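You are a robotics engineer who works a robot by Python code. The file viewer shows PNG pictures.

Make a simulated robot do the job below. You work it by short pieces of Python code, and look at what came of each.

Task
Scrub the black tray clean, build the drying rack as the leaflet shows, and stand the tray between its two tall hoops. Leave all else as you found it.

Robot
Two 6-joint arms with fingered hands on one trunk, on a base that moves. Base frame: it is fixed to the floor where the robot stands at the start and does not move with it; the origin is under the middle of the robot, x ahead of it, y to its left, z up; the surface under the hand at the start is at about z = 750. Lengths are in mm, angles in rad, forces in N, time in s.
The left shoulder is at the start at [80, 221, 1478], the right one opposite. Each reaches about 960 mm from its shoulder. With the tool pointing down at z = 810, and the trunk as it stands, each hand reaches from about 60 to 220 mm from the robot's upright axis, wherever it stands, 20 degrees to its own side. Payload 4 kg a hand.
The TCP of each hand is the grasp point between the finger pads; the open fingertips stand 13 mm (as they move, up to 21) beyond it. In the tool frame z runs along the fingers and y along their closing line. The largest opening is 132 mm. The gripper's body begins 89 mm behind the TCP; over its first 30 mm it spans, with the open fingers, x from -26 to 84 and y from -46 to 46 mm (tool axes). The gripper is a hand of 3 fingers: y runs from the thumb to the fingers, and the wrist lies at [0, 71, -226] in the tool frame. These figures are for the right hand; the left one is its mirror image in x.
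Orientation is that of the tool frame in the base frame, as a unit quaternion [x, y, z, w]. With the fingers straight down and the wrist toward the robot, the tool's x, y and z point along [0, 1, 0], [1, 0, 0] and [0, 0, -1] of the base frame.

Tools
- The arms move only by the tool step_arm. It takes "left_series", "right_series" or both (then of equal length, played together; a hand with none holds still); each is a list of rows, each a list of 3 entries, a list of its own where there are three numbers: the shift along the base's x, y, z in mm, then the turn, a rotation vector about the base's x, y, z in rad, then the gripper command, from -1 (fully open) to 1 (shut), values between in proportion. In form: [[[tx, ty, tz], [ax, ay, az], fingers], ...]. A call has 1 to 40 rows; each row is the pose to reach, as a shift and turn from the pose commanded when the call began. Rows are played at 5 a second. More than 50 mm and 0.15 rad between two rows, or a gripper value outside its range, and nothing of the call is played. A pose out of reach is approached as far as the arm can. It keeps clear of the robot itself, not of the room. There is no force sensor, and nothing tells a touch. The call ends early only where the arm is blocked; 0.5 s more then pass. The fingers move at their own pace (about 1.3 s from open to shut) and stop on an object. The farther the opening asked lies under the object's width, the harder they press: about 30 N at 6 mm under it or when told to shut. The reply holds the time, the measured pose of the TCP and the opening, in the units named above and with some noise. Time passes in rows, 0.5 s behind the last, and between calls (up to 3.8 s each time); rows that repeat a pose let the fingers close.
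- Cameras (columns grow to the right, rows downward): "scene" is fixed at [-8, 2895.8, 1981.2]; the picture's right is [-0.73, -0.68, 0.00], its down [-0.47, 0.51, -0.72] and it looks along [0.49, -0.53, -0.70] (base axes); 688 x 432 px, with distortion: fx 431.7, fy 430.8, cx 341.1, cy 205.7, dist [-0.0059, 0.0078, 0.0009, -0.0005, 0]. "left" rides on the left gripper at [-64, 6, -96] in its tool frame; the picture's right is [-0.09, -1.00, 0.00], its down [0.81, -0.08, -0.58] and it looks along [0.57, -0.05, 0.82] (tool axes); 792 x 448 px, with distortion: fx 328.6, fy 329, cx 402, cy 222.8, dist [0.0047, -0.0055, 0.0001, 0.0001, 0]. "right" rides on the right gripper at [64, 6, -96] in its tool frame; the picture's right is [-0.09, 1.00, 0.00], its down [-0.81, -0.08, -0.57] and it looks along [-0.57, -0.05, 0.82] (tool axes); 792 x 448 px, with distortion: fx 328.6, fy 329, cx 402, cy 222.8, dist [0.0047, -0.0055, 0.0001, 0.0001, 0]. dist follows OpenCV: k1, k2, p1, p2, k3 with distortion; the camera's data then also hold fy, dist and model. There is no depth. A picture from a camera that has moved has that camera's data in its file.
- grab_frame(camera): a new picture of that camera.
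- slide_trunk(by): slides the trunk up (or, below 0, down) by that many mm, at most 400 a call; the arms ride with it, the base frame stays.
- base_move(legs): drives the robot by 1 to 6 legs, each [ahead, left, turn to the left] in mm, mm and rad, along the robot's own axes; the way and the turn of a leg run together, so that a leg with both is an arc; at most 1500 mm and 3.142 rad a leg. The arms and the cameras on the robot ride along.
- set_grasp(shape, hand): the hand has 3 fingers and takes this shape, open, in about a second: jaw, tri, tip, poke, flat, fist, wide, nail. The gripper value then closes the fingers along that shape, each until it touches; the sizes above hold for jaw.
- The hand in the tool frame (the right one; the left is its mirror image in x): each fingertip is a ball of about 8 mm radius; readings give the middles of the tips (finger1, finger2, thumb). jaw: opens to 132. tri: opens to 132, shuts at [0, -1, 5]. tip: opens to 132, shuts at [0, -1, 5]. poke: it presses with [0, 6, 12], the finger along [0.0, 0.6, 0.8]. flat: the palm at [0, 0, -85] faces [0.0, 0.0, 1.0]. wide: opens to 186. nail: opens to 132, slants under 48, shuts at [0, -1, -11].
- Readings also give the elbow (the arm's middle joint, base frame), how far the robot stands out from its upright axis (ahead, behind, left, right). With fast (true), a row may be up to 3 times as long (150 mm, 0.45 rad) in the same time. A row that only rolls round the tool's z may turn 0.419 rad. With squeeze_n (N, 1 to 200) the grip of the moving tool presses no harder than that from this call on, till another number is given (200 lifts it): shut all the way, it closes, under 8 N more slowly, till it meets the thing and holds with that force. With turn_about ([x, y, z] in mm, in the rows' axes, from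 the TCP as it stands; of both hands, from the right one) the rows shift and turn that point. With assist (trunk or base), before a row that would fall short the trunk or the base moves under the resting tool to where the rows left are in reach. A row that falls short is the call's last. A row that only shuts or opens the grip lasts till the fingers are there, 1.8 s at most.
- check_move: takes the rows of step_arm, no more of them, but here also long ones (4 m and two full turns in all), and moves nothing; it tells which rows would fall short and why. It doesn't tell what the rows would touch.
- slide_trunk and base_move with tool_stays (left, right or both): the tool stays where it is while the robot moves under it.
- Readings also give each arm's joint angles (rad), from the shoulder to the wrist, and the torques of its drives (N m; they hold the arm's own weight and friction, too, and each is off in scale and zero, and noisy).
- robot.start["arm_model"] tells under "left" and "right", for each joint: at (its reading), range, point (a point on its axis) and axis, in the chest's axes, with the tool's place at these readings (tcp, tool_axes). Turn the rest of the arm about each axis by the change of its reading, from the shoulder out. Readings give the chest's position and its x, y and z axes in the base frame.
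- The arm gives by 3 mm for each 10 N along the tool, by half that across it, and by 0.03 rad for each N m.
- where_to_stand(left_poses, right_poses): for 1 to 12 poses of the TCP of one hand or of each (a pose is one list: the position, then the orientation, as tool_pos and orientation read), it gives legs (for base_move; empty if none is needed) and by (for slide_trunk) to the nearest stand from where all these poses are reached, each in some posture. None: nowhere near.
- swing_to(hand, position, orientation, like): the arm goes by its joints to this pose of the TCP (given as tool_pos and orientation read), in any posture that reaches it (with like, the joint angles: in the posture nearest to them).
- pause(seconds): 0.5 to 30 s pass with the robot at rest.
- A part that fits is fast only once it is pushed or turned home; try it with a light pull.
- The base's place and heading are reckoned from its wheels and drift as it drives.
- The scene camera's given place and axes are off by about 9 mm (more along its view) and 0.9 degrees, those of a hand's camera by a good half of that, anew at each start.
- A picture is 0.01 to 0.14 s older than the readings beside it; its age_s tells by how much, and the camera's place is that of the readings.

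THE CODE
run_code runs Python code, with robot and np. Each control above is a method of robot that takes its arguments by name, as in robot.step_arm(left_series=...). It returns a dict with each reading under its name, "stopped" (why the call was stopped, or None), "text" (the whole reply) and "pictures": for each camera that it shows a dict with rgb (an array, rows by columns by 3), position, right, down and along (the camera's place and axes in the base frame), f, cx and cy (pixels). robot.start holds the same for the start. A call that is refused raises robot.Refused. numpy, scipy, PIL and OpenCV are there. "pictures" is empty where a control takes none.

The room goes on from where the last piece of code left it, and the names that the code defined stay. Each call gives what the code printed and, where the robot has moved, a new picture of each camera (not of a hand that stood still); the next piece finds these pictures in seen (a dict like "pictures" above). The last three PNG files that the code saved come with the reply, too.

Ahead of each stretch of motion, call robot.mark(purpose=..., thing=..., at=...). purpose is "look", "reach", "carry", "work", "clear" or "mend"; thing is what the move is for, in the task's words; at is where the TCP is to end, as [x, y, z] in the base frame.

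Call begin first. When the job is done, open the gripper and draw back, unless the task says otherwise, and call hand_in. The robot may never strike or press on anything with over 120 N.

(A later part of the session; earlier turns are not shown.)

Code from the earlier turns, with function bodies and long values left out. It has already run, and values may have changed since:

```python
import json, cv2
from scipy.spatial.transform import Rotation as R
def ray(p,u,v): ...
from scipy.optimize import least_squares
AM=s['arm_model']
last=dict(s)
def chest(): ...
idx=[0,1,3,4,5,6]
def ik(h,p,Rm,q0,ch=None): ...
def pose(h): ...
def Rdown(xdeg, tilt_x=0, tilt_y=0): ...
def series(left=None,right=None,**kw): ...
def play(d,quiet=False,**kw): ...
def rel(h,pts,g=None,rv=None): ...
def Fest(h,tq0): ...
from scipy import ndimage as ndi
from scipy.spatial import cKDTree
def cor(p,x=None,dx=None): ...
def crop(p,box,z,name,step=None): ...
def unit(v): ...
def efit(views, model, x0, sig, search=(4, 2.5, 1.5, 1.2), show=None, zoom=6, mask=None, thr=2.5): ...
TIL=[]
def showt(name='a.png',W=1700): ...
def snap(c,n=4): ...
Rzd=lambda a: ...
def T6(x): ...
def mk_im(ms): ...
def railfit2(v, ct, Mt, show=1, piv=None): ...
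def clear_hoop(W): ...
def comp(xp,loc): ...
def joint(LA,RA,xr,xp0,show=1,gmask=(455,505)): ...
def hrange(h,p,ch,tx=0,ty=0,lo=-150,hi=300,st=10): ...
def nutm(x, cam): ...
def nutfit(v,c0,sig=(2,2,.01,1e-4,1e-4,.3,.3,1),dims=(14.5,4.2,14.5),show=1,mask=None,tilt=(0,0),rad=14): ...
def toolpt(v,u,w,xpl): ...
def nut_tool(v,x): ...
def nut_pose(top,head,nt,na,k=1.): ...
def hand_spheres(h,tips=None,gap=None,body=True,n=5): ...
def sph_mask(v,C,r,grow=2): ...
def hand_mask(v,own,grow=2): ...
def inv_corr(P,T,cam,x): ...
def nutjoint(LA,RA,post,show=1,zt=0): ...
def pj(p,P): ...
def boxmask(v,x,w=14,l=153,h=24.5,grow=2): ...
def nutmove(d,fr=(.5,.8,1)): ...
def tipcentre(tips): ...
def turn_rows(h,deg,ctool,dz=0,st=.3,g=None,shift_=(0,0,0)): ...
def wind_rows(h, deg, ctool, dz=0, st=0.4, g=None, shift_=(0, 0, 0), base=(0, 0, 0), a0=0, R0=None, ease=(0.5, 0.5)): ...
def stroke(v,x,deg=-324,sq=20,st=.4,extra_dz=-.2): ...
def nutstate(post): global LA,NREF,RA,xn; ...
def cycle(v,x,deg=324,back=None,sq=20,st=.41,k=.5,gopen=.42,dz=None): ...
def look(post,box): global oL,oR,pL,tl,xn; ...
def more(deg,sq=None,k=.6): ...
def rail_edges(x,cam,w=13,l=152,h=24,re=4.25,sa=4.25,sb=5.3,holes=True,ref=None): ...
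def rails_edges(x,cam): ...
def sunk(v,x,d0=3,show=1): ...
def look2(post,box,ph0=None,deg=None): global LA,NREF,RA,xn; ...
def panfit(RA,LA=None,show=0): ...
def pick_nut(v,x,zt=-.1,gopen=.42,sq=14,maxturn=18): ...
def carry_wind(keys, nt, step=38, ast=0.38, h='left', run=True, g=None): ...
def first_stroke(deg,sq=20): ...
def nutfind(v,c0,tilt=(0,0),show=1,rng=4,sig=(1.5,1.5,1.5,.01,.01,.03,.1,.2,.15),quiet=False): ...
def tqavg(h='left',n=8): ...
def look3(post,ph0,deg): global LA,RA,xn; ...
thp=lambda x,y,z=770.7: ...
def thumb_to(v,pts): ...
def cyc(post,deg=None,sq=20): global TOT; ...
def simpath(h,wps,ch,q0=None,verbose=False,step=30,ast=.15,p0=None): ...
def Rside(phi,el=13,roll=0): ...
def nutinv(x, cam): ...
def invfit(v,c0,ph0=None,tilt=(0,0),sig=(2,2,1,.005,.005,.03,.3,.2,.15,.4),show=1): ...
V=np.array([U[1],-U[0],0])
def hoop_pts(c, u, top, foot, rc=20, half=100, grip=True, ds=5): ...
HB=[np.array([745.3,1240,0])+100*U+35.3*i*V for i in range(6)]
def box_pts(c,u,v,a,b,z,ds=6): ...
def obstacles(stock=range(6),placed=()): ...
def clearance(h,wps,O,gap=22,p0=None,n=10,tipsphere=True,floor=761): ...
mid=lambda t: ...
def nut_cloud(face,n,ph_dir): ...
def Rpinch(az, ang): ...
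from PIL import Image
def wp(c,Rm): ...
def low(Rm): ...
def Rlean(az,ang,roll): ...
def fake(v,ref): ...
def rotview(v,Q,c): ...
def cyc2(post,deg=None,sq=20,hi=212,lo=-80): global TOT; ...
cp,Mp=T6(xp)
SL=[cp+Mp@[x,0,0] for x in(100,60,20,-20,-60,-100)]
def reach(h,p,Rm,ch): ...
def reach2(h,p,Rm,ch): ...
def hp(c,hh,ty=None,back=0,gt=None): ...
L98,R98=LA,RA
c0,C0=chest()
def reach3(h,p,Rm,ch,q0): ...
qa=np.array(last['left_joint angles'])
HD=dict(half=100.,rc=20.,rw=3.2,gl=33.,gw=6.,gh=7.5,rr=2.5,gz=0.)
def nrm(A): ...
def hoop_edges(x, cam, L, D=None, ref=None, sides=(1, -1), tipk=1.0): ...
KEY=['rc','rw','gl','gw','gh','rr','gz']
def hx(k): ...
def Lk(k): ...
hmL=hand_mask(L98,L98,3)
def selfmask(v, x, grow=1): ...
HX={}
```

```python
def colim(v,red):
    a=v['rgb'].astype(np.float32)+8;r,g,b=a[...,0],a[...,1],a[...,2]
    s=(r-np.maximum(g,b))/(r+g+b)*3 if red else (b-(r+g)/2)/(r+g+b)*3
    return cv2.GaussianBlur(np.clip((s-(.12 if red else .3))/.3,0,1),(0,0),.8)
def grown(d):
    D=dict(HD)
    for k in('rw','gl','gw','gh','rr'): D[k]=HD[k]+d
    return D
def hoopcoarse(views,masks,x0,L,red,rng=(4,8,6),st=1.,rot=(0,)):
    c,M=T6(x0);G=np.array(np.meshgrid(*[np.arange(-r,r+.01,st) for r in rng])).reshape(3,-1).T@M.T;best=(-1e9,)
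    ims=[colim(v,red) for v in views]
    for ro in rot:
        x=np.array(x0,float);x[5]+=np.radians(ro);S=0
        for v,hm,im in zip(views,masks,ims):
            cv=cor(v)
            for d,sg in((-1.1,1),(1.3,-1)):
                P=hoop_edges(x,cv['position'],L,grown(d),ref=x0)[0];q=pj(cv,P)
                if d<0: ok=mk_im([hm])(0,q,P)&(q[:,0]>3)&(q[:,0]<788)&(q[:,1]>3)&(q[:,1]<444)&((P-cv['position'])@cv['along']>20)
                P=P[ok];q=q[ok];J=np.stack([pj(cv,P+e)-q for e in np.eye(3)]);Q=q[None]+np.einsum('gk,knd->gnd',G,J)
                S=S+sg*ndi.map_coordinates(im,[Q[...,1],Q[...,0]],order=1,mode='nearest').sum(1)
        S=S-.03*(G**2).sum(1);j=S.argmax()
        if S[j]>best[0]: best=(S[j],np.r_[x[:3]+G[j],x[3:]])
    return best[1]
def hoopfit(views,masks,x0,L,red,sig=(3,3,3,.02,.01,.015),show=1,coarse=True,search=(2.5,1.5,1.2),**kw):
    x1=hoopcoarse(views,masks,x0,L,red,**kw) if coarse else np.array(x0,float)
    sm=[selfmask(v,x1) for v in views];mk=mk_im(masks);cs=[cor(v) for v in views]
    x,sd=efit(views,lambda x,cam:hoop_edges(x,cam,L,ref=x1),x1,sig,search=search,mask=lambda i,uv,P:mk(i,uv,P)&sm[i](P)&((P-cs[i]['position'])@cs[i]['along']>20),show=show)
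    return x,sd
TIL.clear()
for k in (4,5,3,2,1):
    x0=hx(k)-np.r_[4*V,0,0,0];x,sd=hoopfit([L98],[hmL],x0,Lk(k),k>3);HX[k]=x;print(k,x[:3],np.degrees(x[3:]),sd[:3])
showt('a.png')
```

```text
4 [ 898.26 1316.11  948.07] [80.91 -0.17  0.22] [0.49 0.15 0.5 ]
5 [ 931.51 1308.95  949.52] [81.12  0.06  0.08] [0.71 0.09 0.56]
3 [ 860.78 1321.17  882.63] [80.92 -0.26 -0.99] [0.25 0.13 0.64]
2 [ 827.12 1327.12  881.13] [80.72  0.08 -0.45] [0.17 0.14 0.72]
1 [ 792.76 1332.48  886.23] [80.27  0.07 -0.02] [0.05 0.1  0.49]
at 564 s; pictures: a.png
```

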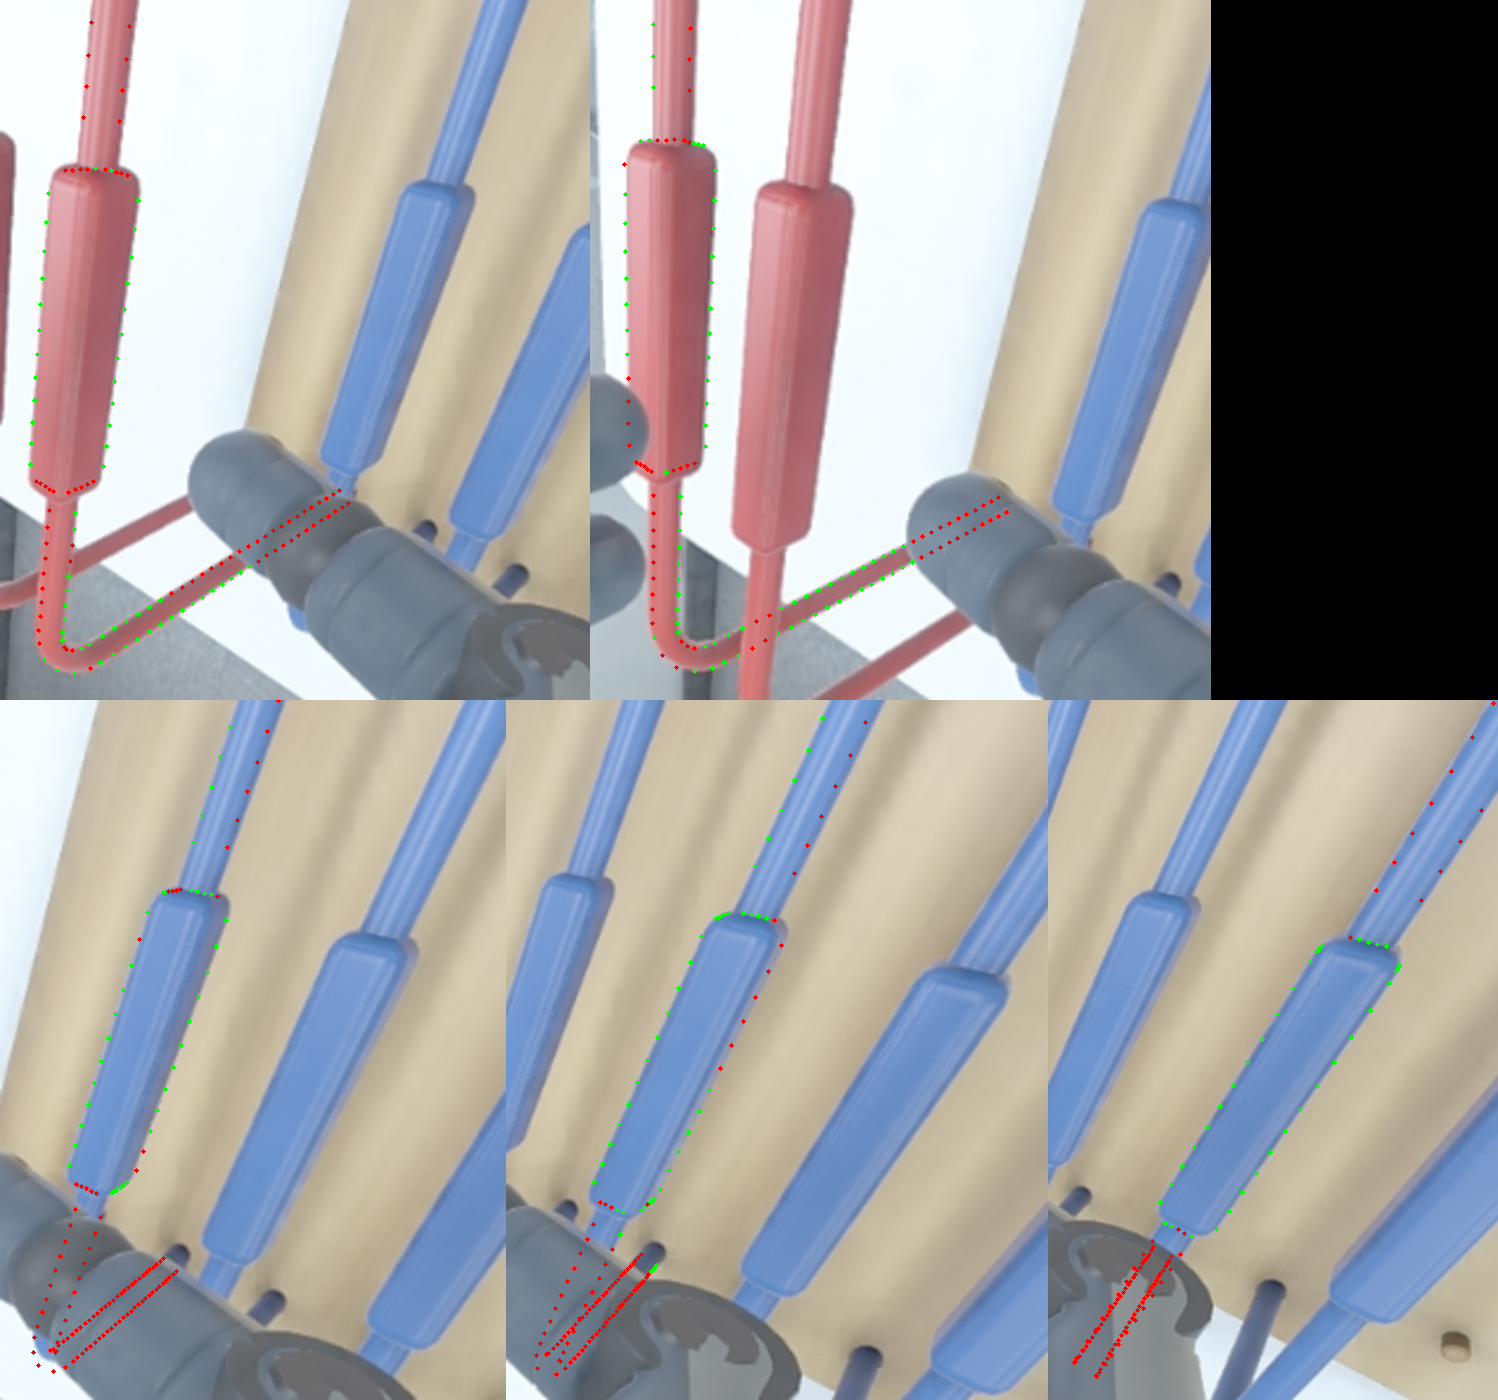

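```python
ks=(4,5,3,2,1);REF={k:HX[k].copy() for k in ks}
def allm(y,cam):
    D=dict(HD);D.update(zip(KEY,y[:7]));out=[]
    for i,k in enumerate(ks):
        u=np.array([np.cos(y[10]),np.sin(y[10]),0]);v=np.array([u[1],-u[0],0]);c=np.r_[y[7:9],0]+(k-4)*y[9]*v+y[13+2*i]*v+y[14+2*i]*u+[0,0,y[11] if k>3 else y[12]]
        out.append(hoop_edges(np.r_[c,y[10]+y[23+i],0,y[13+2*i]/(180 if k>3 else 110)],cam,Lk(k),D,ref=REF[k]))
    return np.vstack([o[0] for o in out]),np.vstack([o[1] for o in out])
y0=np.r_[20,3.4,33,6,7.5,2.5,0,897,1315.5,35,np.radians(80.7),949,881,np.zeros(15)]
sig=np.r_[3,.5,3,1.5,1.5,1,1,3,3,1,.01,3,3,[.7,.4]*5,[.004]*5]
sms=[selfmask(L98,REF[k]) for k in ks]
mk=lambda i,uv,P:mk_im([hmL])(i,uv,P)&np.all([f(P) for f in sms],0)
TIL.clear();y=y0.copy()
for it in range(2):
    y,sd=efit([L98],allm,np.r_[y[:13],np.zeros(15)],sig,search=(3,2,1.5,1.2),mask=mk,show=it)
    print(dict(zip(KEY,y[:7].round(2))),sd[:7]);print(y[7:13],sd[7:13],np.degrees(y[10]),y[13:23])
showt('a.png')
```

```text
{'rc': np.float64(24.26), 'rw': np.float64(3.74), 'gl': np.float64(34.59), 'gw': np.float64(6.3), 'gh': np.float64(7.69), 'rr': np.float64(3.71), 'gz': np.float64(-0.04)} [0.47 0.02 0.12 0.04 0.12 0.23 0.06]
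[ 896.98 1316.25   35.13    1.4   950.1   879.53] [0.2  0.25 0.12 0.   0.28 0.57] 80.18471017848023 [-0.52 -0.16 -0.56 -0.11 -0.17 -0.12 -0.16 -0.21 -0.09  0.61]
{'rc': np.float64(24.42), 'rw': np.float64(3.75), 'gl': np.float64(34.61), 'gw': np.float64(6.31), 'gh': np.float64(7.72), 'rr': np.float64(3.8), 'gz': np.float64(-0.05)} [0.47 0.02 0.12 0.04 0.12 0.23 0.06]
[ 896.98 1316.25   35.14    1.4   950.14  879.54] [0.2  0.25 0.12 0.   0.28 0.57] 80.16847966943288 [-0.54 -0.15 -0.6  -0.12 -0.16 -0.12 -0.13 -0.22 -0.05  0.61]
at 564 s; pictures: a.png
```

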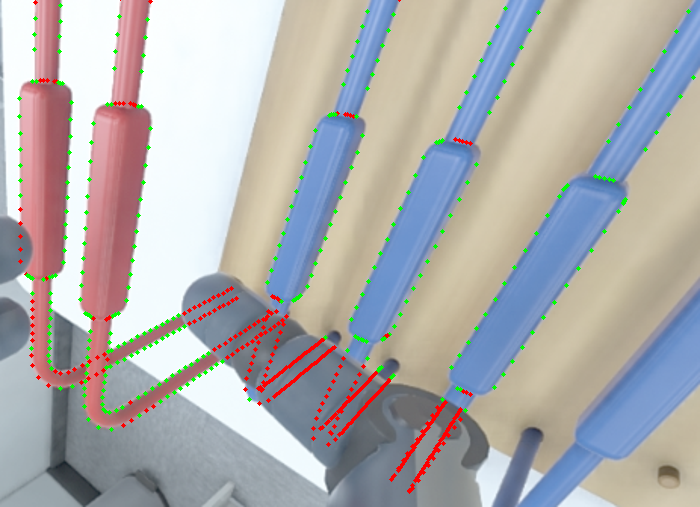

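```python
HD.update(dict(zip(KEY,[24.5,3.7,34.7,6.3,7.6,3.6,0.])))
U=np.array([np.cos(np.radians(80.3)),np.sin(np.radians(80.3)),0]);V=np.array([U[1],-U[0],0])
HB=[np.array([896.6,1316.2,0])+(k-4)*35.1*V for k in range(6)];ZS=[879.5]*4+[950.1]*2
def hx(k): return np.r_[HB[k][:2],ZS[k],np.radians(80.3),0,0]
def hoopO(x,L):
    c,M=T6(x);P=[];h,rc=100,HD['rc']
    for s in(1,-1):
        P+=[[s*h,0,z,3.7] for z in np.arange(-L,-rc,4)]+[[s*(h-rc+rc*np.sin(a)),0,-rc+rc*np.cos(a),3.7] for a in np.linspace(0,np.pi/2,9)]+[[s*t,0,0,3.7] for t in np.arange(35,h-rc,4)]
    P+=[[t,a*3.3,b*4.6,3] for t in np.arange(-32,32.1,4) for a in(-1,1) for b in(-1,1)]
    P=np.array(P,float);return np.c_[c+P[:,:3]@M.T,P[:,3]]
def obst(stock,placed=()): return np.vstack([obstacles(stock=())]+[hoopO(hx(k),Lk(k)) for k in stock]+[hoopO(x,L) for x,L in placed])
TY=92.5;GT=np.array([1.5,1.0,4.0]);GO=1-2*30/132
p0,R0=pose('left');c=np.r_[HB[4][:2],ZS[4]]
w=[(*hp(c+[0,0,14],80.3,75,back=32),GO),(*hp(c+[0,0,3.5],80.3,back=22),GO)]
clearance('left',w,obst(range(6)),gap=32);clearance('left',[hp(c+[0,0,3],80.3)],obst([0,1,2,3,5]),gap=30,p0=w[-1][:2]);clearance('left',[hp(c,80.3)],obst([0,1,2,3,5]),gap=14,p0=hp(c,80.3))
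dd=series(left=w,step=40,astep=.125);t=robot.check_move(**dd)['text'];print(len(dd['left_series']),t)
```

```text
((np.float64(23.5), np.float64(1.0), [0.0, -24.0, 4.0], [893.0, 1317.0, 946.0]), np.float64(165.9))
((np.float64(3.1), np.float64(1.0), [0.0, -48.0, -47.0], [824.0, 1329.0, 884.0]), np.float64(129.0))
((np.float64(3.5), np.float64(0.2), [0.0, -48.0, -47.0], [831.0, 1327.0, 884.0]), np.float64(129.5))
((np.float64(6.5), np.float64(1.0), [0.0, -44.0, -45.0], [859.0, 1323.0, 884.0]), np.float64(130.6))
8 every row is in reach
left fingertips at the last pose, as now bent (base frame): [[874.0, 1304.0, 981.0], [878.0, 1327.0, 982.0], [878.0, 1315.0, 926.0]]
at 564 s; pictures: scene
```

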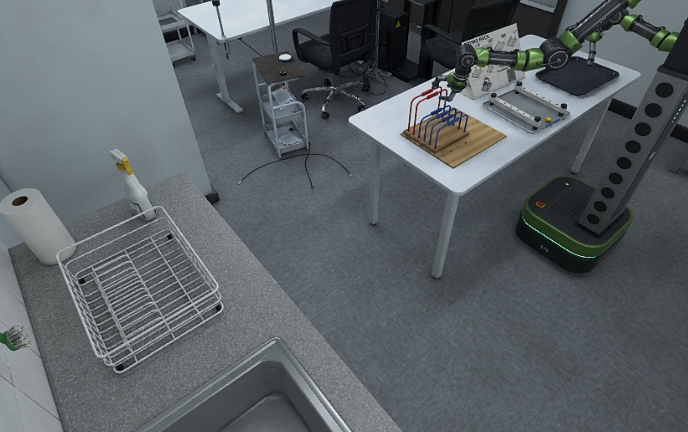

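```python
w=[(*hp(c+[0,0,17],80.3,75,back=32),GO),(*hp(c+[0,0,8.5],80.3,back=22),GO)]
dd=series(left=w,step=40,astep=.125);play(dd)
L99=LA=snap('left');hm=hand_mask(LA,LA,3);TIL.clear()
x4,sd=hoopfit([LA],[hm],hx(4),Lk(4),True,rng=(3,4,4),st=.8);print(x4[:3],np.degrees(x4[3:]),sd[:3],'tool',LA['tR'].T@(x4[:3]-LA['tp']),last['left_fingertips'])
showt('a.png');Image.fromarray(LA['rgb']).resize((1584,896),Image.LANCZOS).save('b.png')
```

```text
left [ 873.2 1316.6  957.7] head 80.1 z [0.984, -0.172, 0.047] gap 30.4 q [1.025, 0.469, 0.0, 0.735, 1.021, -0.929, -1.573] tq [-0.84, 17.07, -0.04, 5.59, 1.06, -0.19, -0.05]
[ 897.61 1314.73  947.03] [80.39 -0.06  0.12] [0.45 0.15 0.05] tool [ 2.18 -9.82 25.42] [[-12.0, 22.5, 4.1], [11.6, 23.3, 4.8], [0.0, -24.1, 4.9]]
at 566 s; pictures: scene, left, a.png, b.png
```

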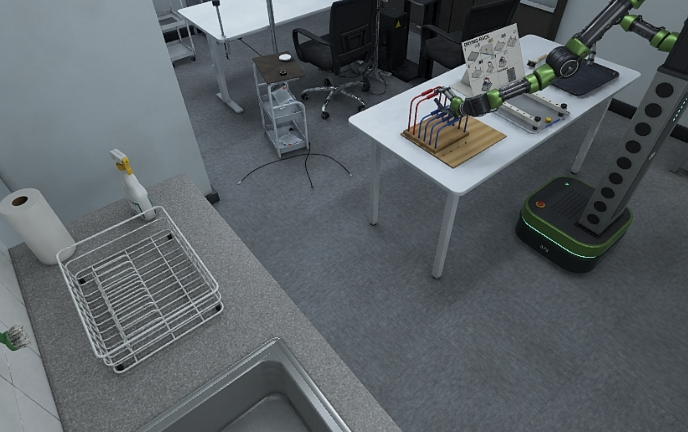

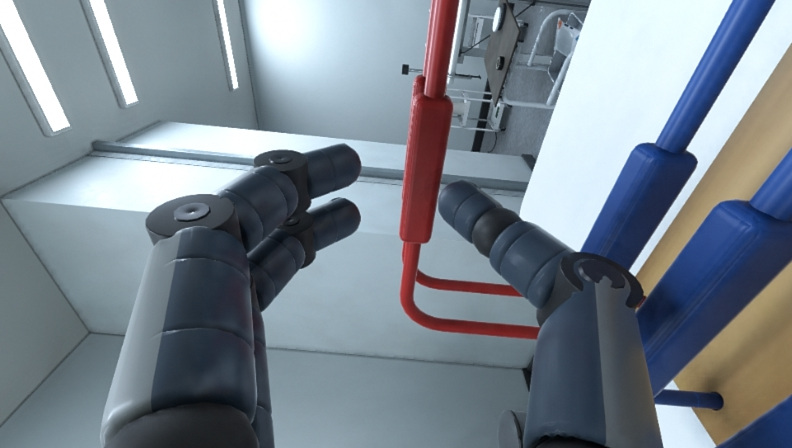

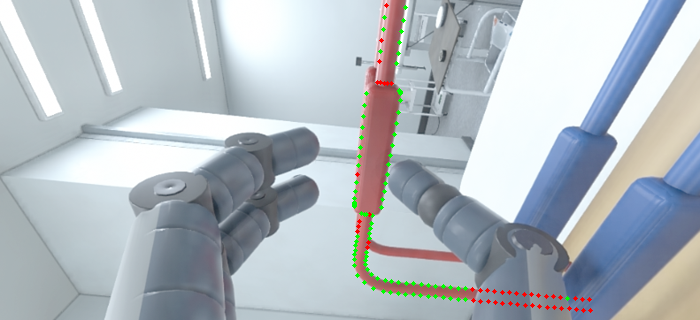

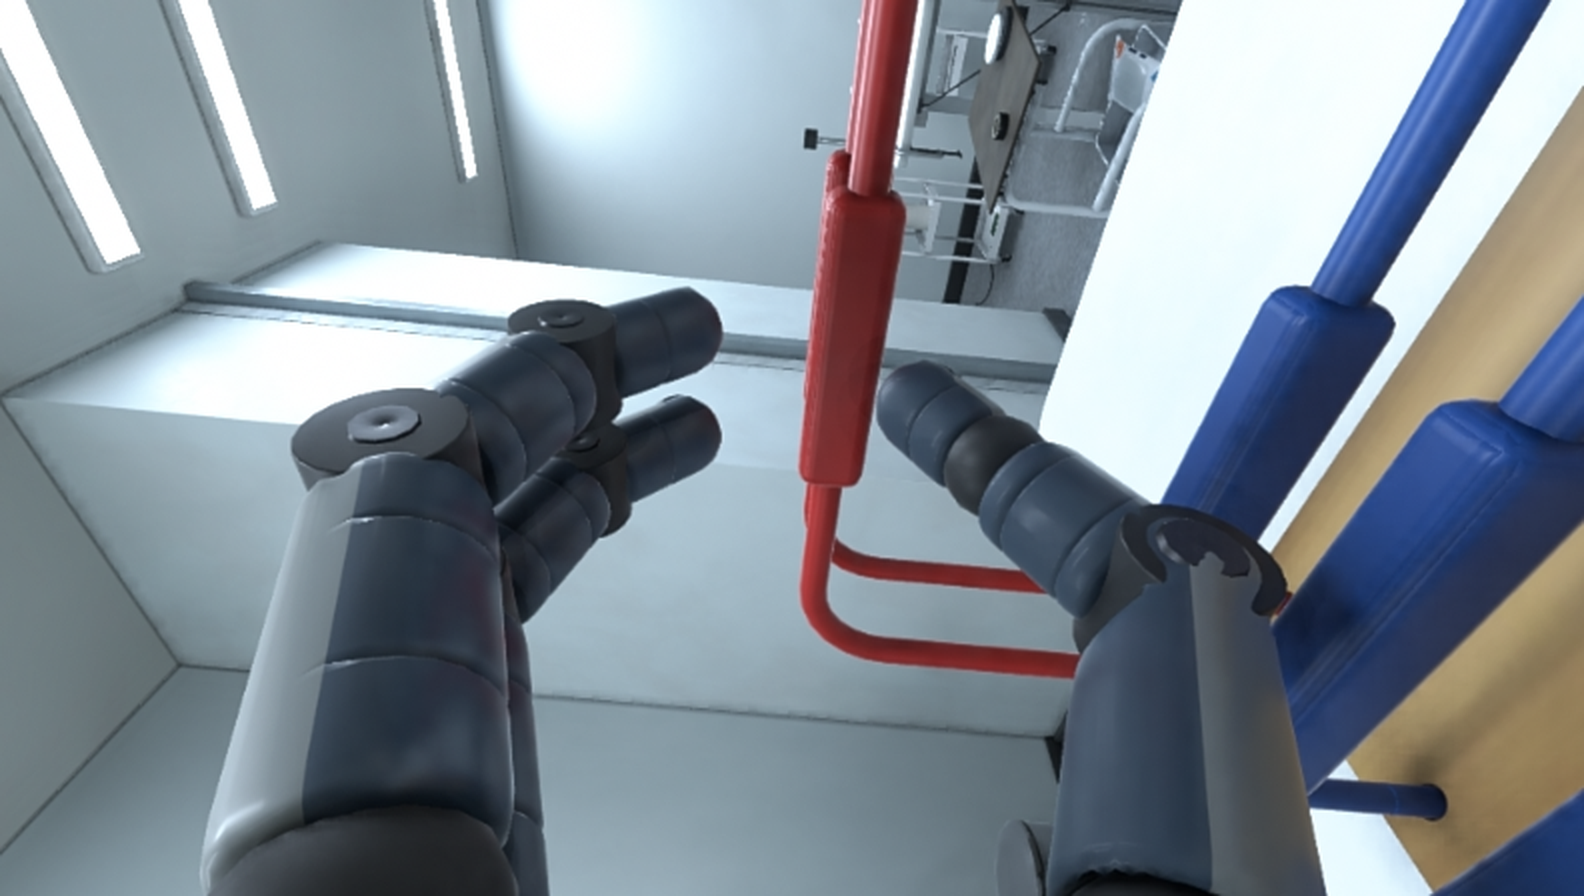

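```python
def toolview(v):
    f=dict(v);Q=v['tR'].T
    for k in('right','down','along'): f[k]=Q@v[k]
    f['position']=Q@(v['position']-v['tp']);f['tp']=np.zeros(3);f['tR']=np.eye(3);return f
def tiparc(c,cam,dirv,r=8,span=75,N=15):
    w=c-cam;L=np.linalg.norm(w);n=w/L;u=unit(dirv-n*(n@dirv));v=np.cross(n,u);a=np.radians(np.linspace(-span,span,N))
    rr=r*np.sqrt(1-(r/L)**2);return c-n*r*r/L+rr*(np.outer(np.cos(a),u)+np.outer(np.sin(a),v)),np.outer(-np.sin(a),u)+np.outer(np.cos(a),v)
VS=[(k,v) for k,v in globals().items() if k[0]=='L' and k[1:].isdigit() and isinstance(v,dict) and 'tips' in v and v.get('cam')=='left']
print([(k,round(v['tips'][0][1]),round(v['tips'][1][1])) for k,v in VS])
TIL.clear();tv=toolview(L99)
for i,dv in enumerate(([0,-.55,.83],[0,-.55,.83],[0,.36,.93])):
    c0_=np.array(L99['tips'][i])+[1.5,1.5,0]
    x,sd=efit([tv],lambda x,cam:tiparc(x[:3],cam,np.array(dv)+[0,-.6 if i<2 else .6,0],x[3]),np.r_[c0_,8],[2,2,.01,.5],search=(4,2,1.2),show=1);print(x,x[:3]-L99['tips'][i],sd)
showt('a.png')
```

```text
[('L0', 74, 74), ('L1', 74, 74), ('L3', 74, 74), ('L4', 74, 74), ('L5', 33, 33), ('L6', 32, 33), ('L7', 32, 33), ('L8', 33, 33), ('L9', 34, 33), ('L10', 34, 33), ('L11', 34, 33), ('L12', 34, 33), ('L13', 34, 33), ('L14', 34, 33), ('L15', 34, 33), ('L16', 34, 33), ('L17', 34, 33), ('L18', 34, 33), ('L19', 34, 33), ('L20', 34, 33), ('L21', 34, 33), ('L22', 34, 33), ('L23', 34, 33), ('L24', 31, 31), ('L25', 15, 16), ('L26', 15, 16), ('L27', 14, 15), ('L28', 14, 15), ('L29', 14, 15), ('L30', 14, 15), ('L31', 14, 15), ('L32', 14, 15), ('L33', 13, 15), ('L34', 12, 15), ('L35', 12, 15), ('L36', 34, 34), ('L40', 74, 74), ('L41', 54, 54), ('L42', 74, 74), ('L43', 74, 74), ('L44', 32, 31), ('L45', 17, 16), ('L46', 17, 16), ('L47', 16, 16), ('L48', 16, 15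), ('L49', 16, 15), ('L50', 29, 28), ('L51', 28, 28), ('L52', 26, 26), ('L53', 25, 26), ('L54', 74, 74), ('L55', 74, 74), ('L56', 31, 32), ('L57', 22, 25), ('L58', 34, 34), ('L59', 18, 18), ('L60', 18, 18), ('L61', 18, 18), ('L62', 18, 16), ('L63', 32, 31), ('L64', 20, 19), ('L65', 20, 19), ('L66', 20, 19), ('L67', 20, 19), ('L68', 19, 19), ('L69', 19, 18), ('L70', 29, 30), ('L71', 17, 18), ('L72', 17, 18), ('L73', 17, 18), ('L74', 17, 20), ('L75', 17, 20), ('L76', 29, 29), ('L77', 16, 19), ('L78', 17, 16), ('L79', 74, 74), ('L80', 74, 74), ('L81', 40, 39), ('L82', 17, 19), ('L83', 29, 29), ('L84', 5, 7), ('L85', 27, 27), ('L86', 25, 24), ('L87', 18, 20), ('L88', 17, 20), ('L89', 17, 20), ('L90', 29, 29), ('L91', 27, 27), ('L92', 20, 21), ('L93', 5, 20), ('L94', 5, 20), ('L95', 0, 20), ('L96', 32, 31), ('L97', 32, 31), ('L98', 27, 28), ('L99', 22, 23)]
[-9.77 24.3   4.1   7.86] [ 2.23  1.8  -0.  ] [0.08 0.17 0.01 0.13]
[14.01 24.38  4.8   8.13] [ 2.41  1.08 -0.  ] [0.11 0.2  0.01 0.16]
[  2.49 -22.2    4.9    8.15] [ 2.49  1.9  -0.  ] [0.16 0.27 0.01 0.2 ]
at 566 s; pictures: a.png
```

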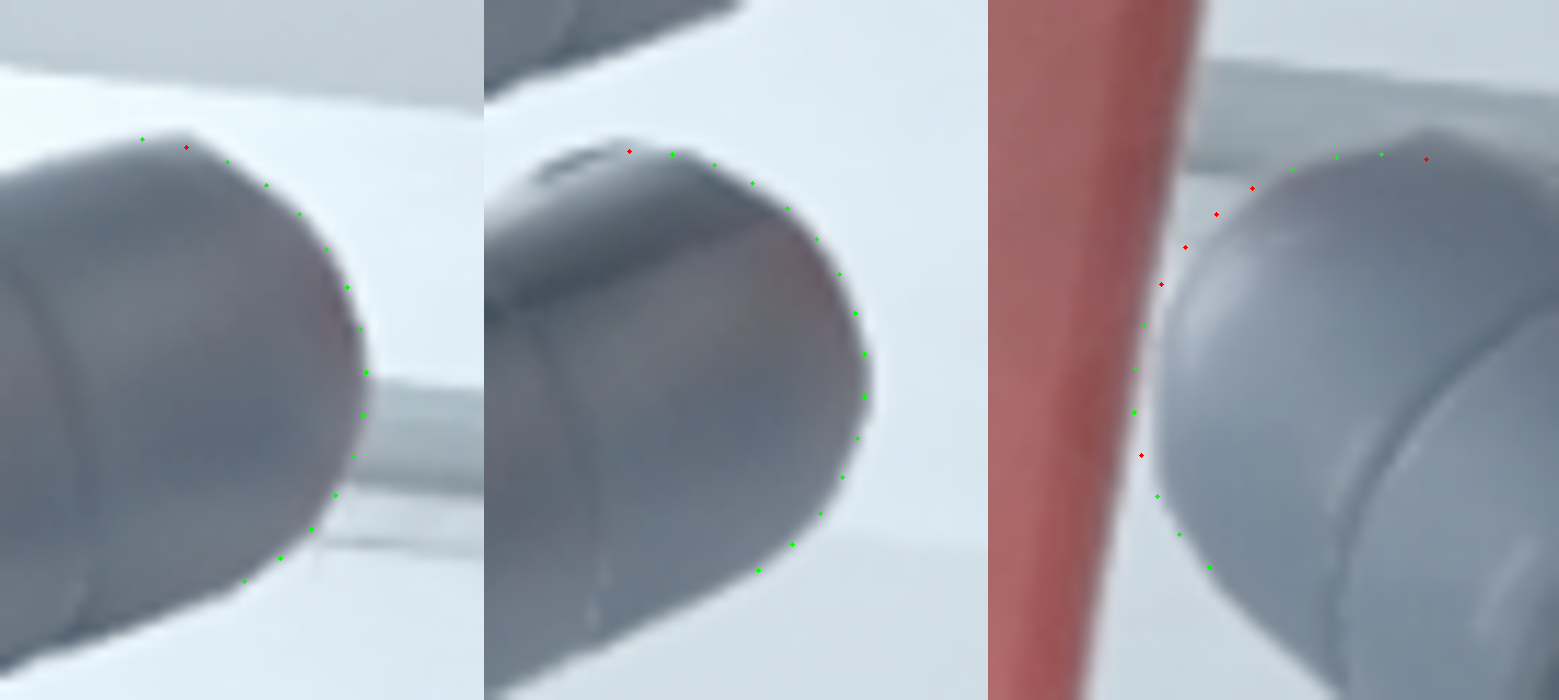

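```python
rays=[];seen_t=set()
for k,v in VS:
    key=tuple(np.ravel(v['tips']))
    if v['tips'][0][1]<22 or abs(v['tips'][0][0]+12)>1.5 or v['tips'][0][2]<2: continue
    tv=toolview(v);cam=cor(tv)['position']
    for i,dv in enumerate(([0,-1.15,.83],[0,-1.15,.83],[0,.96,.93])):
        t=np.array(v['tips'][i],float);c0_=t+[2.3,1.5,0]
        if t[1]*(1 if i<2 else -1)>60 and i==1: continue
        try: x,sd=efit([tv],lambda x,cam:tiparc(x[:3],cam,np.array(dv),8,span=65),c0_,[1.5,1.5,.01],search=(4,2,1.2))
        except Exception: continue
        if sd[:2].max()<.2: rays.append((i,*t,*(x-t),len(rays)))
A=np.array(rays);print(len(A),cam)
def f(o):
    T=A[:,1:4]+o;ap=A[:,1:4]+A[:,4:7];s=(ap[:,2]-cam[2])/(T[:,2]-cam[2]);pr=cam+(T-cam)*s[:,None];return (pr-ap)[:,:2].ravel()
r=least_squares(f,[1.5,1.5,0],loss='soft_l1',f_scale=.5);print(r.x,np.sqrt(np.diag(np.linalg.inv(r.jac.T@r.jac)))*.5,np.std(r.fun))
for i in range(3):
    for lo,hi in((20,28),(28,36),(36,60),(60,80)):
        m=(A[:,0]==i)&(abs(A[:,2])>=lo)&(abs(A[:,2])<hi)
        if m.sum(): print(i,lo,m.sum(),np.median(A[m,1:7],0))
```

```text
144 [ -63.76    7.42 -107.83]
[ 2.45  1.63 -0.04] [0.13 0.06 0.18] 0.9317871483457749
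0 20 9 [-12.1   25.8    5.     1.96   1.68   0.  ]
0 28 30 [-12.    33.6    5.5    3.88   1.64  -0.  ]
0 36 2 [-11.95  46.9    6.     1.8    1.31   0.  ]
0 60 11 [-11.8   74.3    5.1    2.52   1.8   -0.  ]
1 20 10 [11.95 26.75  5.15  2.22  0.83 -0.  ]
1 28 31 [11.2  32.9   5.6   3.82  2.01 -0.  ]
1 36 2 [11.75 46.35  6.1   1.59  2.18  0.  ]
2 20 6 [  0.1  -26.2    3.95   1.71   1.29  -0.  ]
2 28 35 [  0.1  -33.8    4.1    2.3    2.08  -0.  ]
2 36 1 [  0.3  -40.3    4.5    2.3    1.14  -0.  ]
2 60 7 [  0.4  -75.1    4.2    1.1    0.74  -0.  ]
at 566 s; pictures: none, as the robot has not moved
```

```python
GT=np.array([2.1,1.1,4.0])
def hoop_grasp(v,x,sq=22,up=3,go=None):
    go=GO if go is None else go
    c,M=T6(x);Rg=Rdown(np.degrees(x[3]),0,TY);d=c-Rg@GT-v['tp'];rv=R.from_matrix(Rg@v['tR'].T).as_rotvec();print('move',d,np.degrees(rv))
    pts=[np.r_[d[:2]*.35,(d[2]+up)*.9],np.r_[d[:2]*.85,d[2]+up],np.r_[d[:2],d[2]+up*.6],d,d,d]
    dd=rel('left',pts,g=[go,go,go,go+.14,go+.22,1],rv=[rv*.6]+[rv]*5);t=robot.check_move(**dd)['text'];assert t.startswith('every'),t
    play(dd,squeeze_n=sq);print(last['left_fingertips'])
def inhand(x0,L,red,show=1,**kw):
    global LA
    LA=snap('left');hm=hand_mask(LA,LA,3);x,sd=hoopfit([LA],[hm],x0,L,red,show=show,**({'rng':(2,3,3),'st':.7}|kw));c,M=T6(x)
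    print('hoop',x[:3],np.degrees(x[3:]),'sd',sd[:3],np.degrees(sd[3:]),'tool',LA['tR'].T@(c-LA['tp']));return x
hoop_grasp(L99,x4);TIL.clear();xh=inhand(x4,Lk(4),True);showt('a.png');crop(LA,(300,90,560,400),4,'b.png')
```

```text
move [21.61 -3.65 -9.9 ] [-0.32  0.19  0.26]
left [ 894.7 1312.2  948.8] head 80.7 z [0.986, -0.161, 0.04] gap 17.9 q [0.986, 0.545, 0.0, 0.578, 1.072, -0.853, -1.623] tq [-0.94, 17.73, 0.18, 5.61, 0.93, -0.37, 0.01]
[[-12.5, 14.5, 3.8], [11.4, 13.8, 3.9], [1.0, -13.4, 2.7]]
hoop [ 896.07 1314.25  947.38] [80.59  0.09 -0.47] sd [0.35 0.18 0.03] [0.17 0.03 0.08] tool [2.11 1.27 2.97]
at 569 s; pictures: scene, left, a.png, b.png
```

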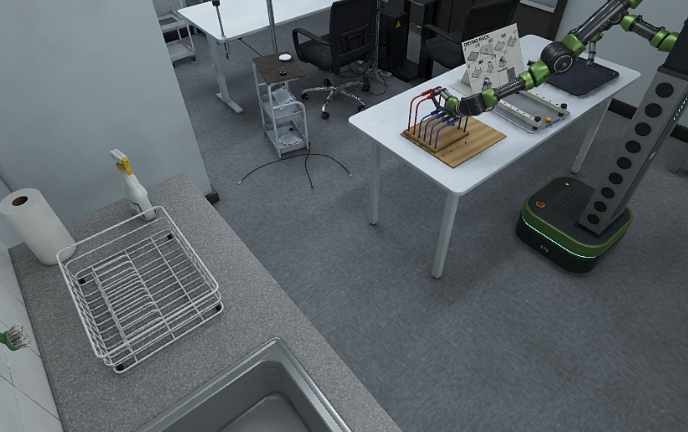

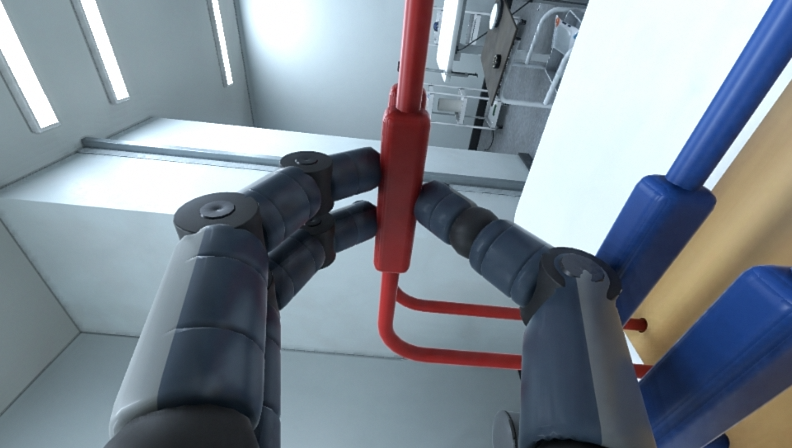

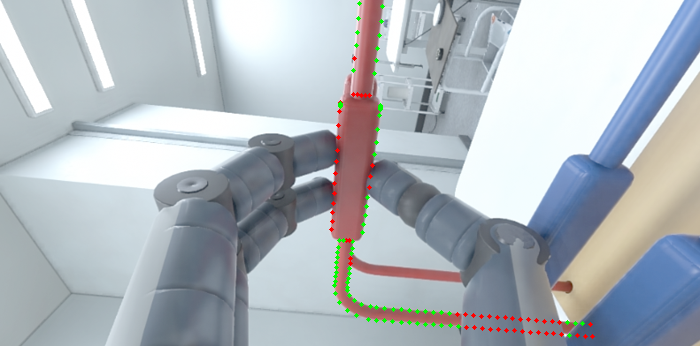

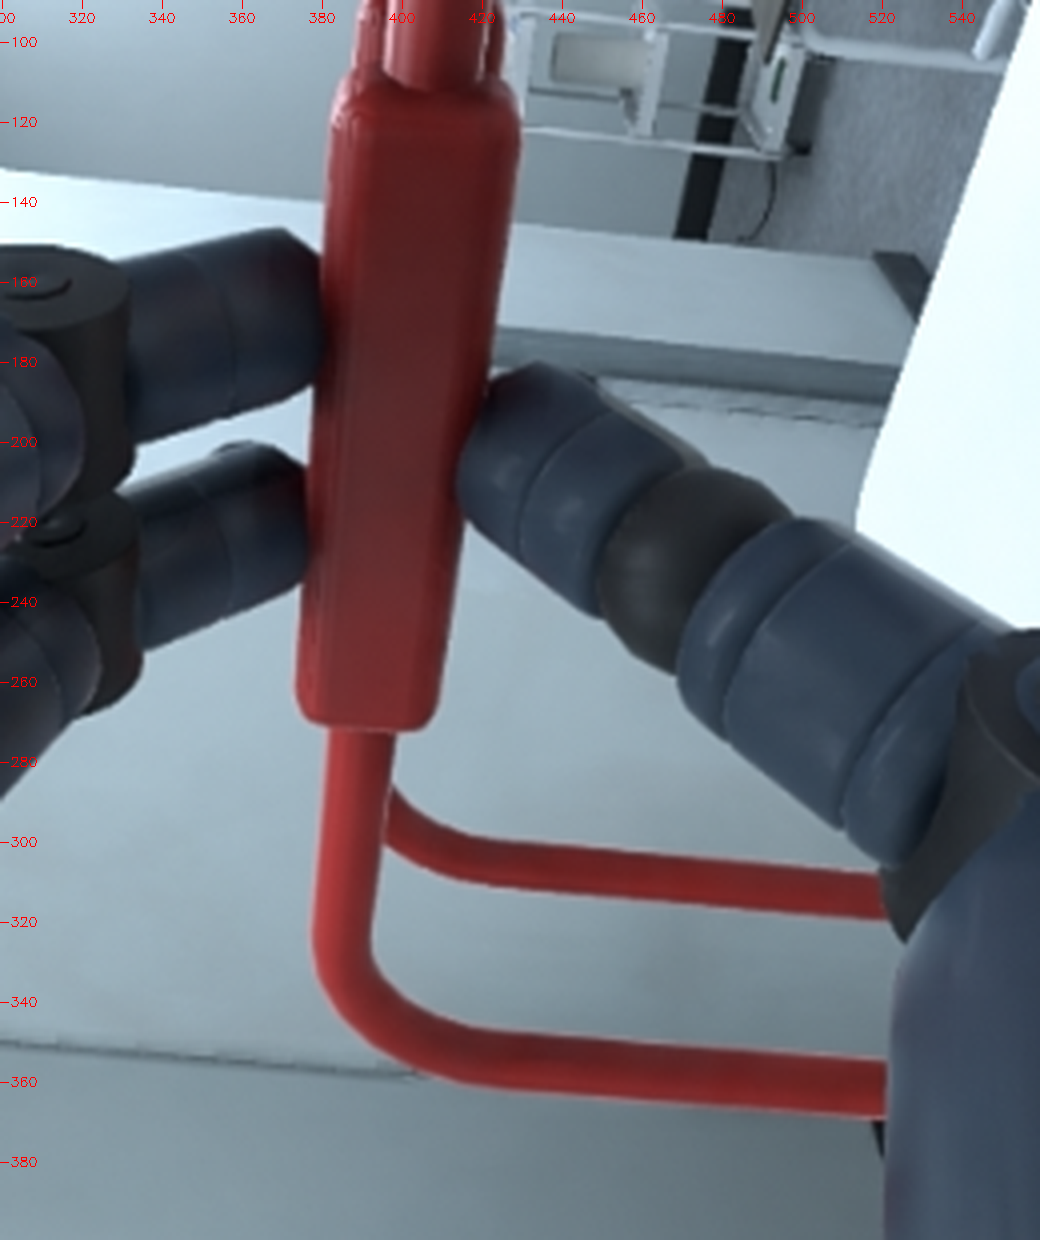

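```python
robot.mark(purpose='carry',thing='first red hoop',at=list(map(float,hp([*SL[0][:2],1000],76.45)[0])))
tq0=np.array(last['left_joint torques'])
dd=rel('left',[[0,0,z] for z in(4,11,21,40,62,74)]);t=robot.check_move(**dd)['text'];assert t.startswith('every'),t
play(dd);print(last['left_fingertips'],Fest('left',tq0)[0])
TIL.clear();xh=inhand(xh+[0,0,74,0,0,0],Lk(4),True,rot=(-2,-1,0,1,2));showt('a.png');RA=snap('right');crop(RA,(330,300,460,448),7,'b.png');crop(LA,(600,300,792,448),6,'c.png')
```

```text
left [ 895.6 1311.  1023.5] head 80.7 z [0.986, -0.161, 0.038] gap 17.8 q [0.984, 0.408, 0.0, 1.038, 0.874, -1.038, -1.292] tq [-1.02, 16.56, 0.08, 7.11, 1.17, -0.11, -0.08]
[[-12.5, 14.5, 3.8], [11.4, 13.8, 3.9], [1.0, -13.4, 2.7]] [ 5.66  3.18 -3.56]
hoop [ 897.02 1314.95 1021.81] [79.83  0.27  1.58] sd [0.35 0.16 0.03] [0.16 0.03 0.05] tool [2.62 1.23 2.55]
at 570 s; pictures: scene, left, a.png, b.png, c.png
```

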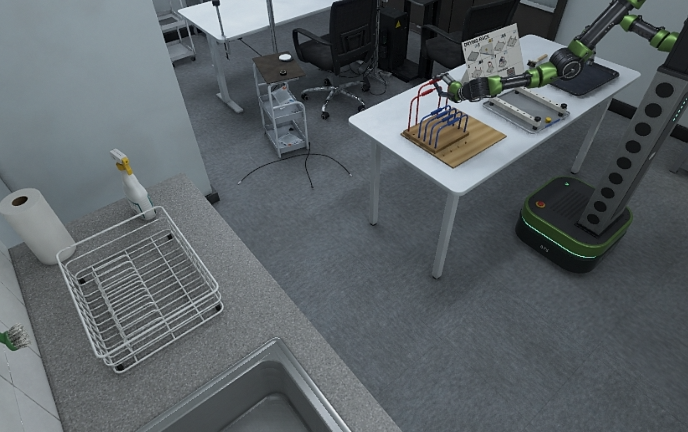

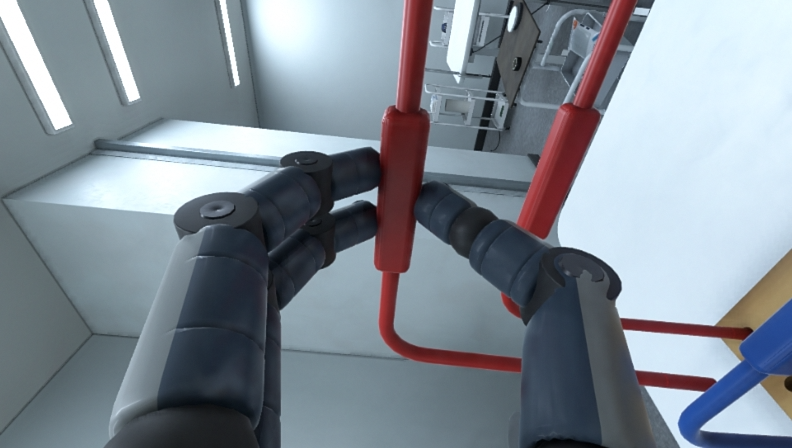

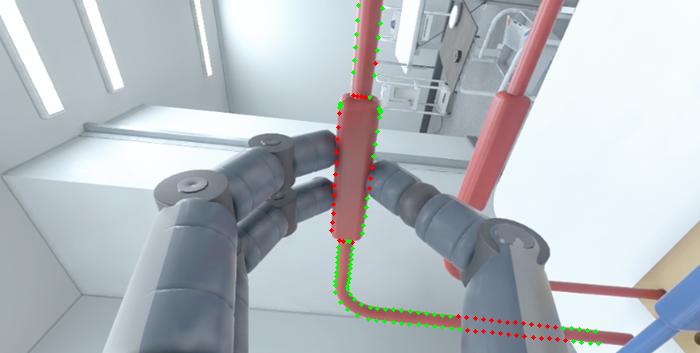

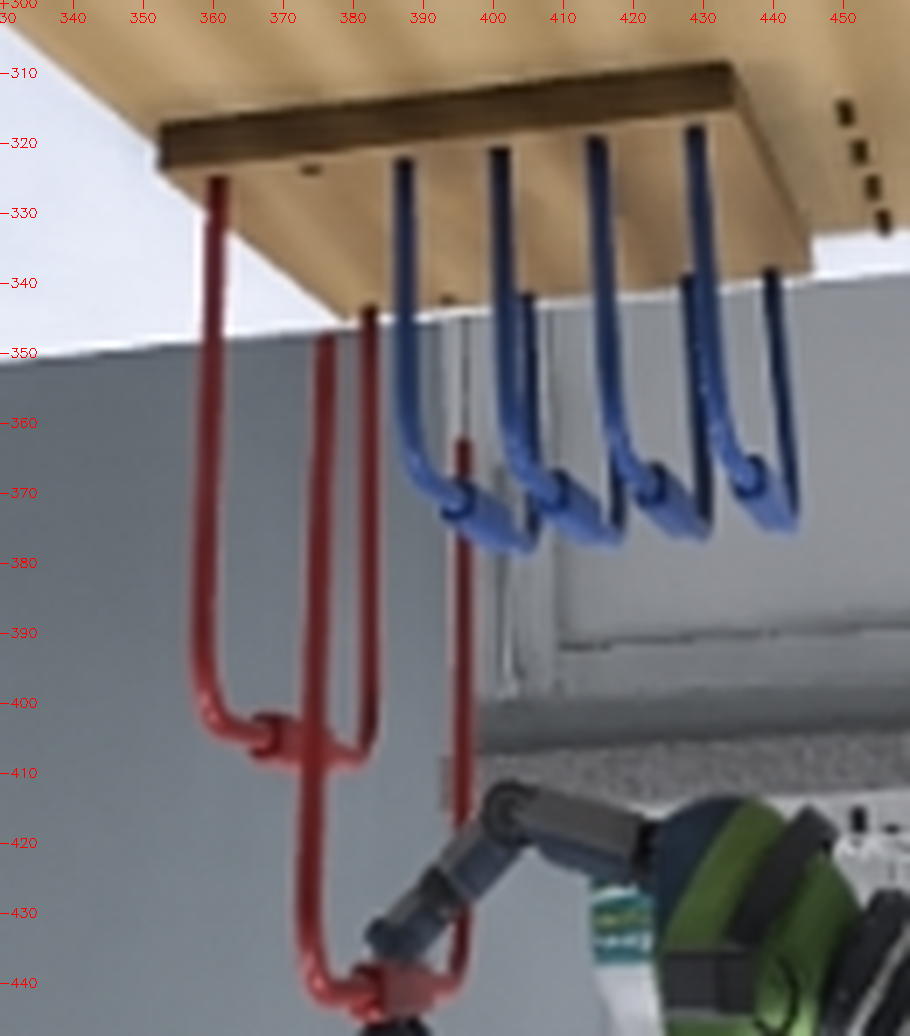

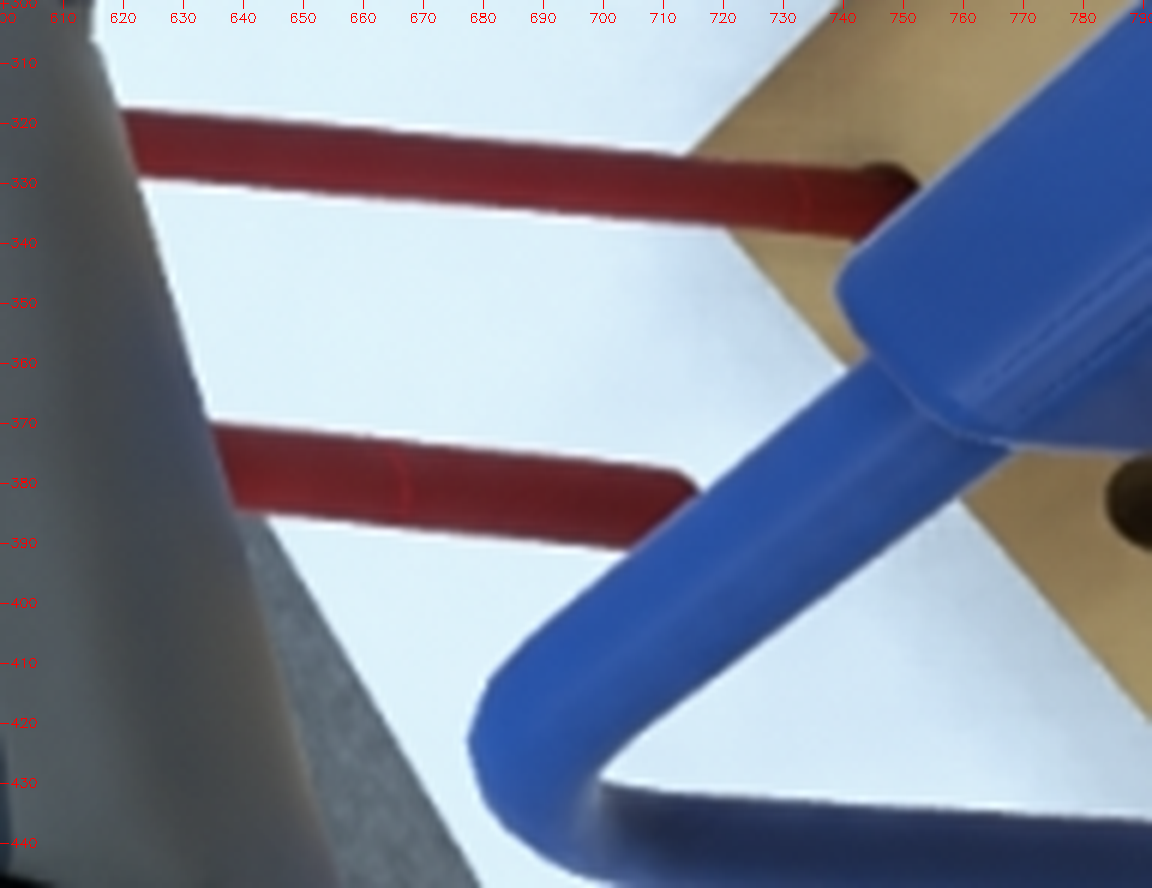

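```python
def closest(o,d,p,t):
    A_=np.array([d,-t]).T;s=np.linalg.lstsq(A_,p-o,rcond=None)[0];return s[1],np.linalg.norm(o+d*s[0]-p-t*s[1])
c,M=T6(xh)
print(closest(*ray(cor(LA),714,384.5),c+100*M[:,0],-M[:,2]),closest(*ray(cor(LA),666,379),c+100*M[:,0],-M[:,2]))
print(closest(*ray(cor(RA),376,347.5),c-100*M[:,0],-M[:,2]),closest(*ray(cor(RA),395.7,362.3),c+100*M[:,0],-M[:,2]))
def held(v,x):
    c,M=T6(x);return v['tR'].T@(c-v['tp']),v['tR'].T@M
def tcp_for(c,yaw,H):
    Rm=Rzd(yaw)@H[1].T if False else R.from_euler('z',yaw,degrees=True).as_matrix()@H[1].T;return np.array(c,float)-Rm@H[0],Rm
H=held(LA,xh);LR=187.
w=[tcp_for(np.r_[(c-235*U)[:2],1022],80.3,H),tcp_for([*SL[0][:2],1022]+60*Mp[:,1]+8*Mp[:,0],76.45,H),tcp_for([*SL[0][:2],1020],76.45,H),tcp_for([*SL[0][:2],805.5+LR+9],76.45,H)]
def hoop_clear(wps,H,L,O,p0=None,n=12):
    S=hoopO(np.zeros(6),L);S[:,:3]=H[0]+S[:,:3]@H[1].T;p,Rm=pose('left') if p0 is None else p0;tree=cKDTree(O[:,:3])
    for w_ in wps:
        rv=R.from_matrix(w_[1]@Rm.T).as_rotvec();best=(1e9,)
        for t in np.arange(1,n+1)/n:
            W_=p+(w_[0]-p)*t+S[:,:3]@(R.from_rotvec(rv*t).as_matrix()@Rm).T;d,j=tree.query(W_,k=4);cc=(d-O[j,3]).min(1)-S[:,3];i=cc.argmin()
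            if cc[i]<best[0]: best=(round(float(cc[i]),1),round(float(t),2),np.round(O[j[i,0],:3]).tolist())
        print('hoop',best);p,Rm=w_[:2]
lf=np.array([[*(np.array([778,502,753])*(1-s)+np.array([879,902,753])*s+h*np.array([.97*np.sin(.558),-.245*np.sin(.558),np.cos(.558)])),2] for s in np.linspace(0,1,42) for h in np.arange(0,320,10)])
O=np.vstack([obst([0,1,2,3,5]),lf]);hoop_clear(w,H,LR,O,n=25);clearance('left',w,O,gap=12)
dd=series(left=w,step=42);print(len(dd['left_series']),robot.check_move(**dd)['text'][:300],simpath('left',w,chest()))
```

```text
(np.float64(191.55282800460492), np.float64(0.28078659587164106)) (np.float64(163.345307122273), np.float64(0.6097942388935006))
(np.float64(186.42189654964824), np.float64(3.000378895713395)) (np.float64(186.97734094190065), np.float64(2.8389017463443103))
hoop (23.4, 0.28, [871.0, 1353.0, 875.0])
hoop (7.3, 0.4, [780.0, 903.0, 812.0])
hoop (24.0, 1.0, [694.0, 715.0, 806.0])
hoop (5.8, 1.0, [694.0, 715.0, 806.0])
((np.float64(48.0), np.float64(0.1), [0.0, -14.0, 4.0], [923.0, 1283.0, 955.0]), np.float64(201.8))
((np.float64(154.6), np.float64(0.7), [0.0, -34.0, -33.0], [739.0, 926.0, 805.0]), np.float64(201.7))
((np.float64(160.9), np.float64(0.1), [0.0, -44.0, -45.0], [704.0, 908.0, 806.0]), np.float64(199.8))
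((np.float64(158.9), np.float64(1.0), [0.0, -44.0, -45.0], [657.0, 740.0, 805.0]), np.float64(181.3))
15 every row is in reach
left fingertips at the last pose, as now bent (base frame): [[717.0, 800.0, 1017.0], [722.0, 823.0, 1017.0], [719.0, 812.0, 990.0]] (np.float64(0.6176938020072267), [array([ 0.61, -0.09,  0.  ,  1.64,  0.67, -0.83, -0.87]), array([-0.07, -0.46,  0.  ,  1.95, -0.01, -0.55,  0.01]), array([-0.36, -0.46,  0.  ,  1.94, -0.43, -0.61,  0.55]), array([-0.37, -0.45,  0.  ,  1.88, -0.47, -0.56,  0.59])])
at 570 s; pictures: scene
```

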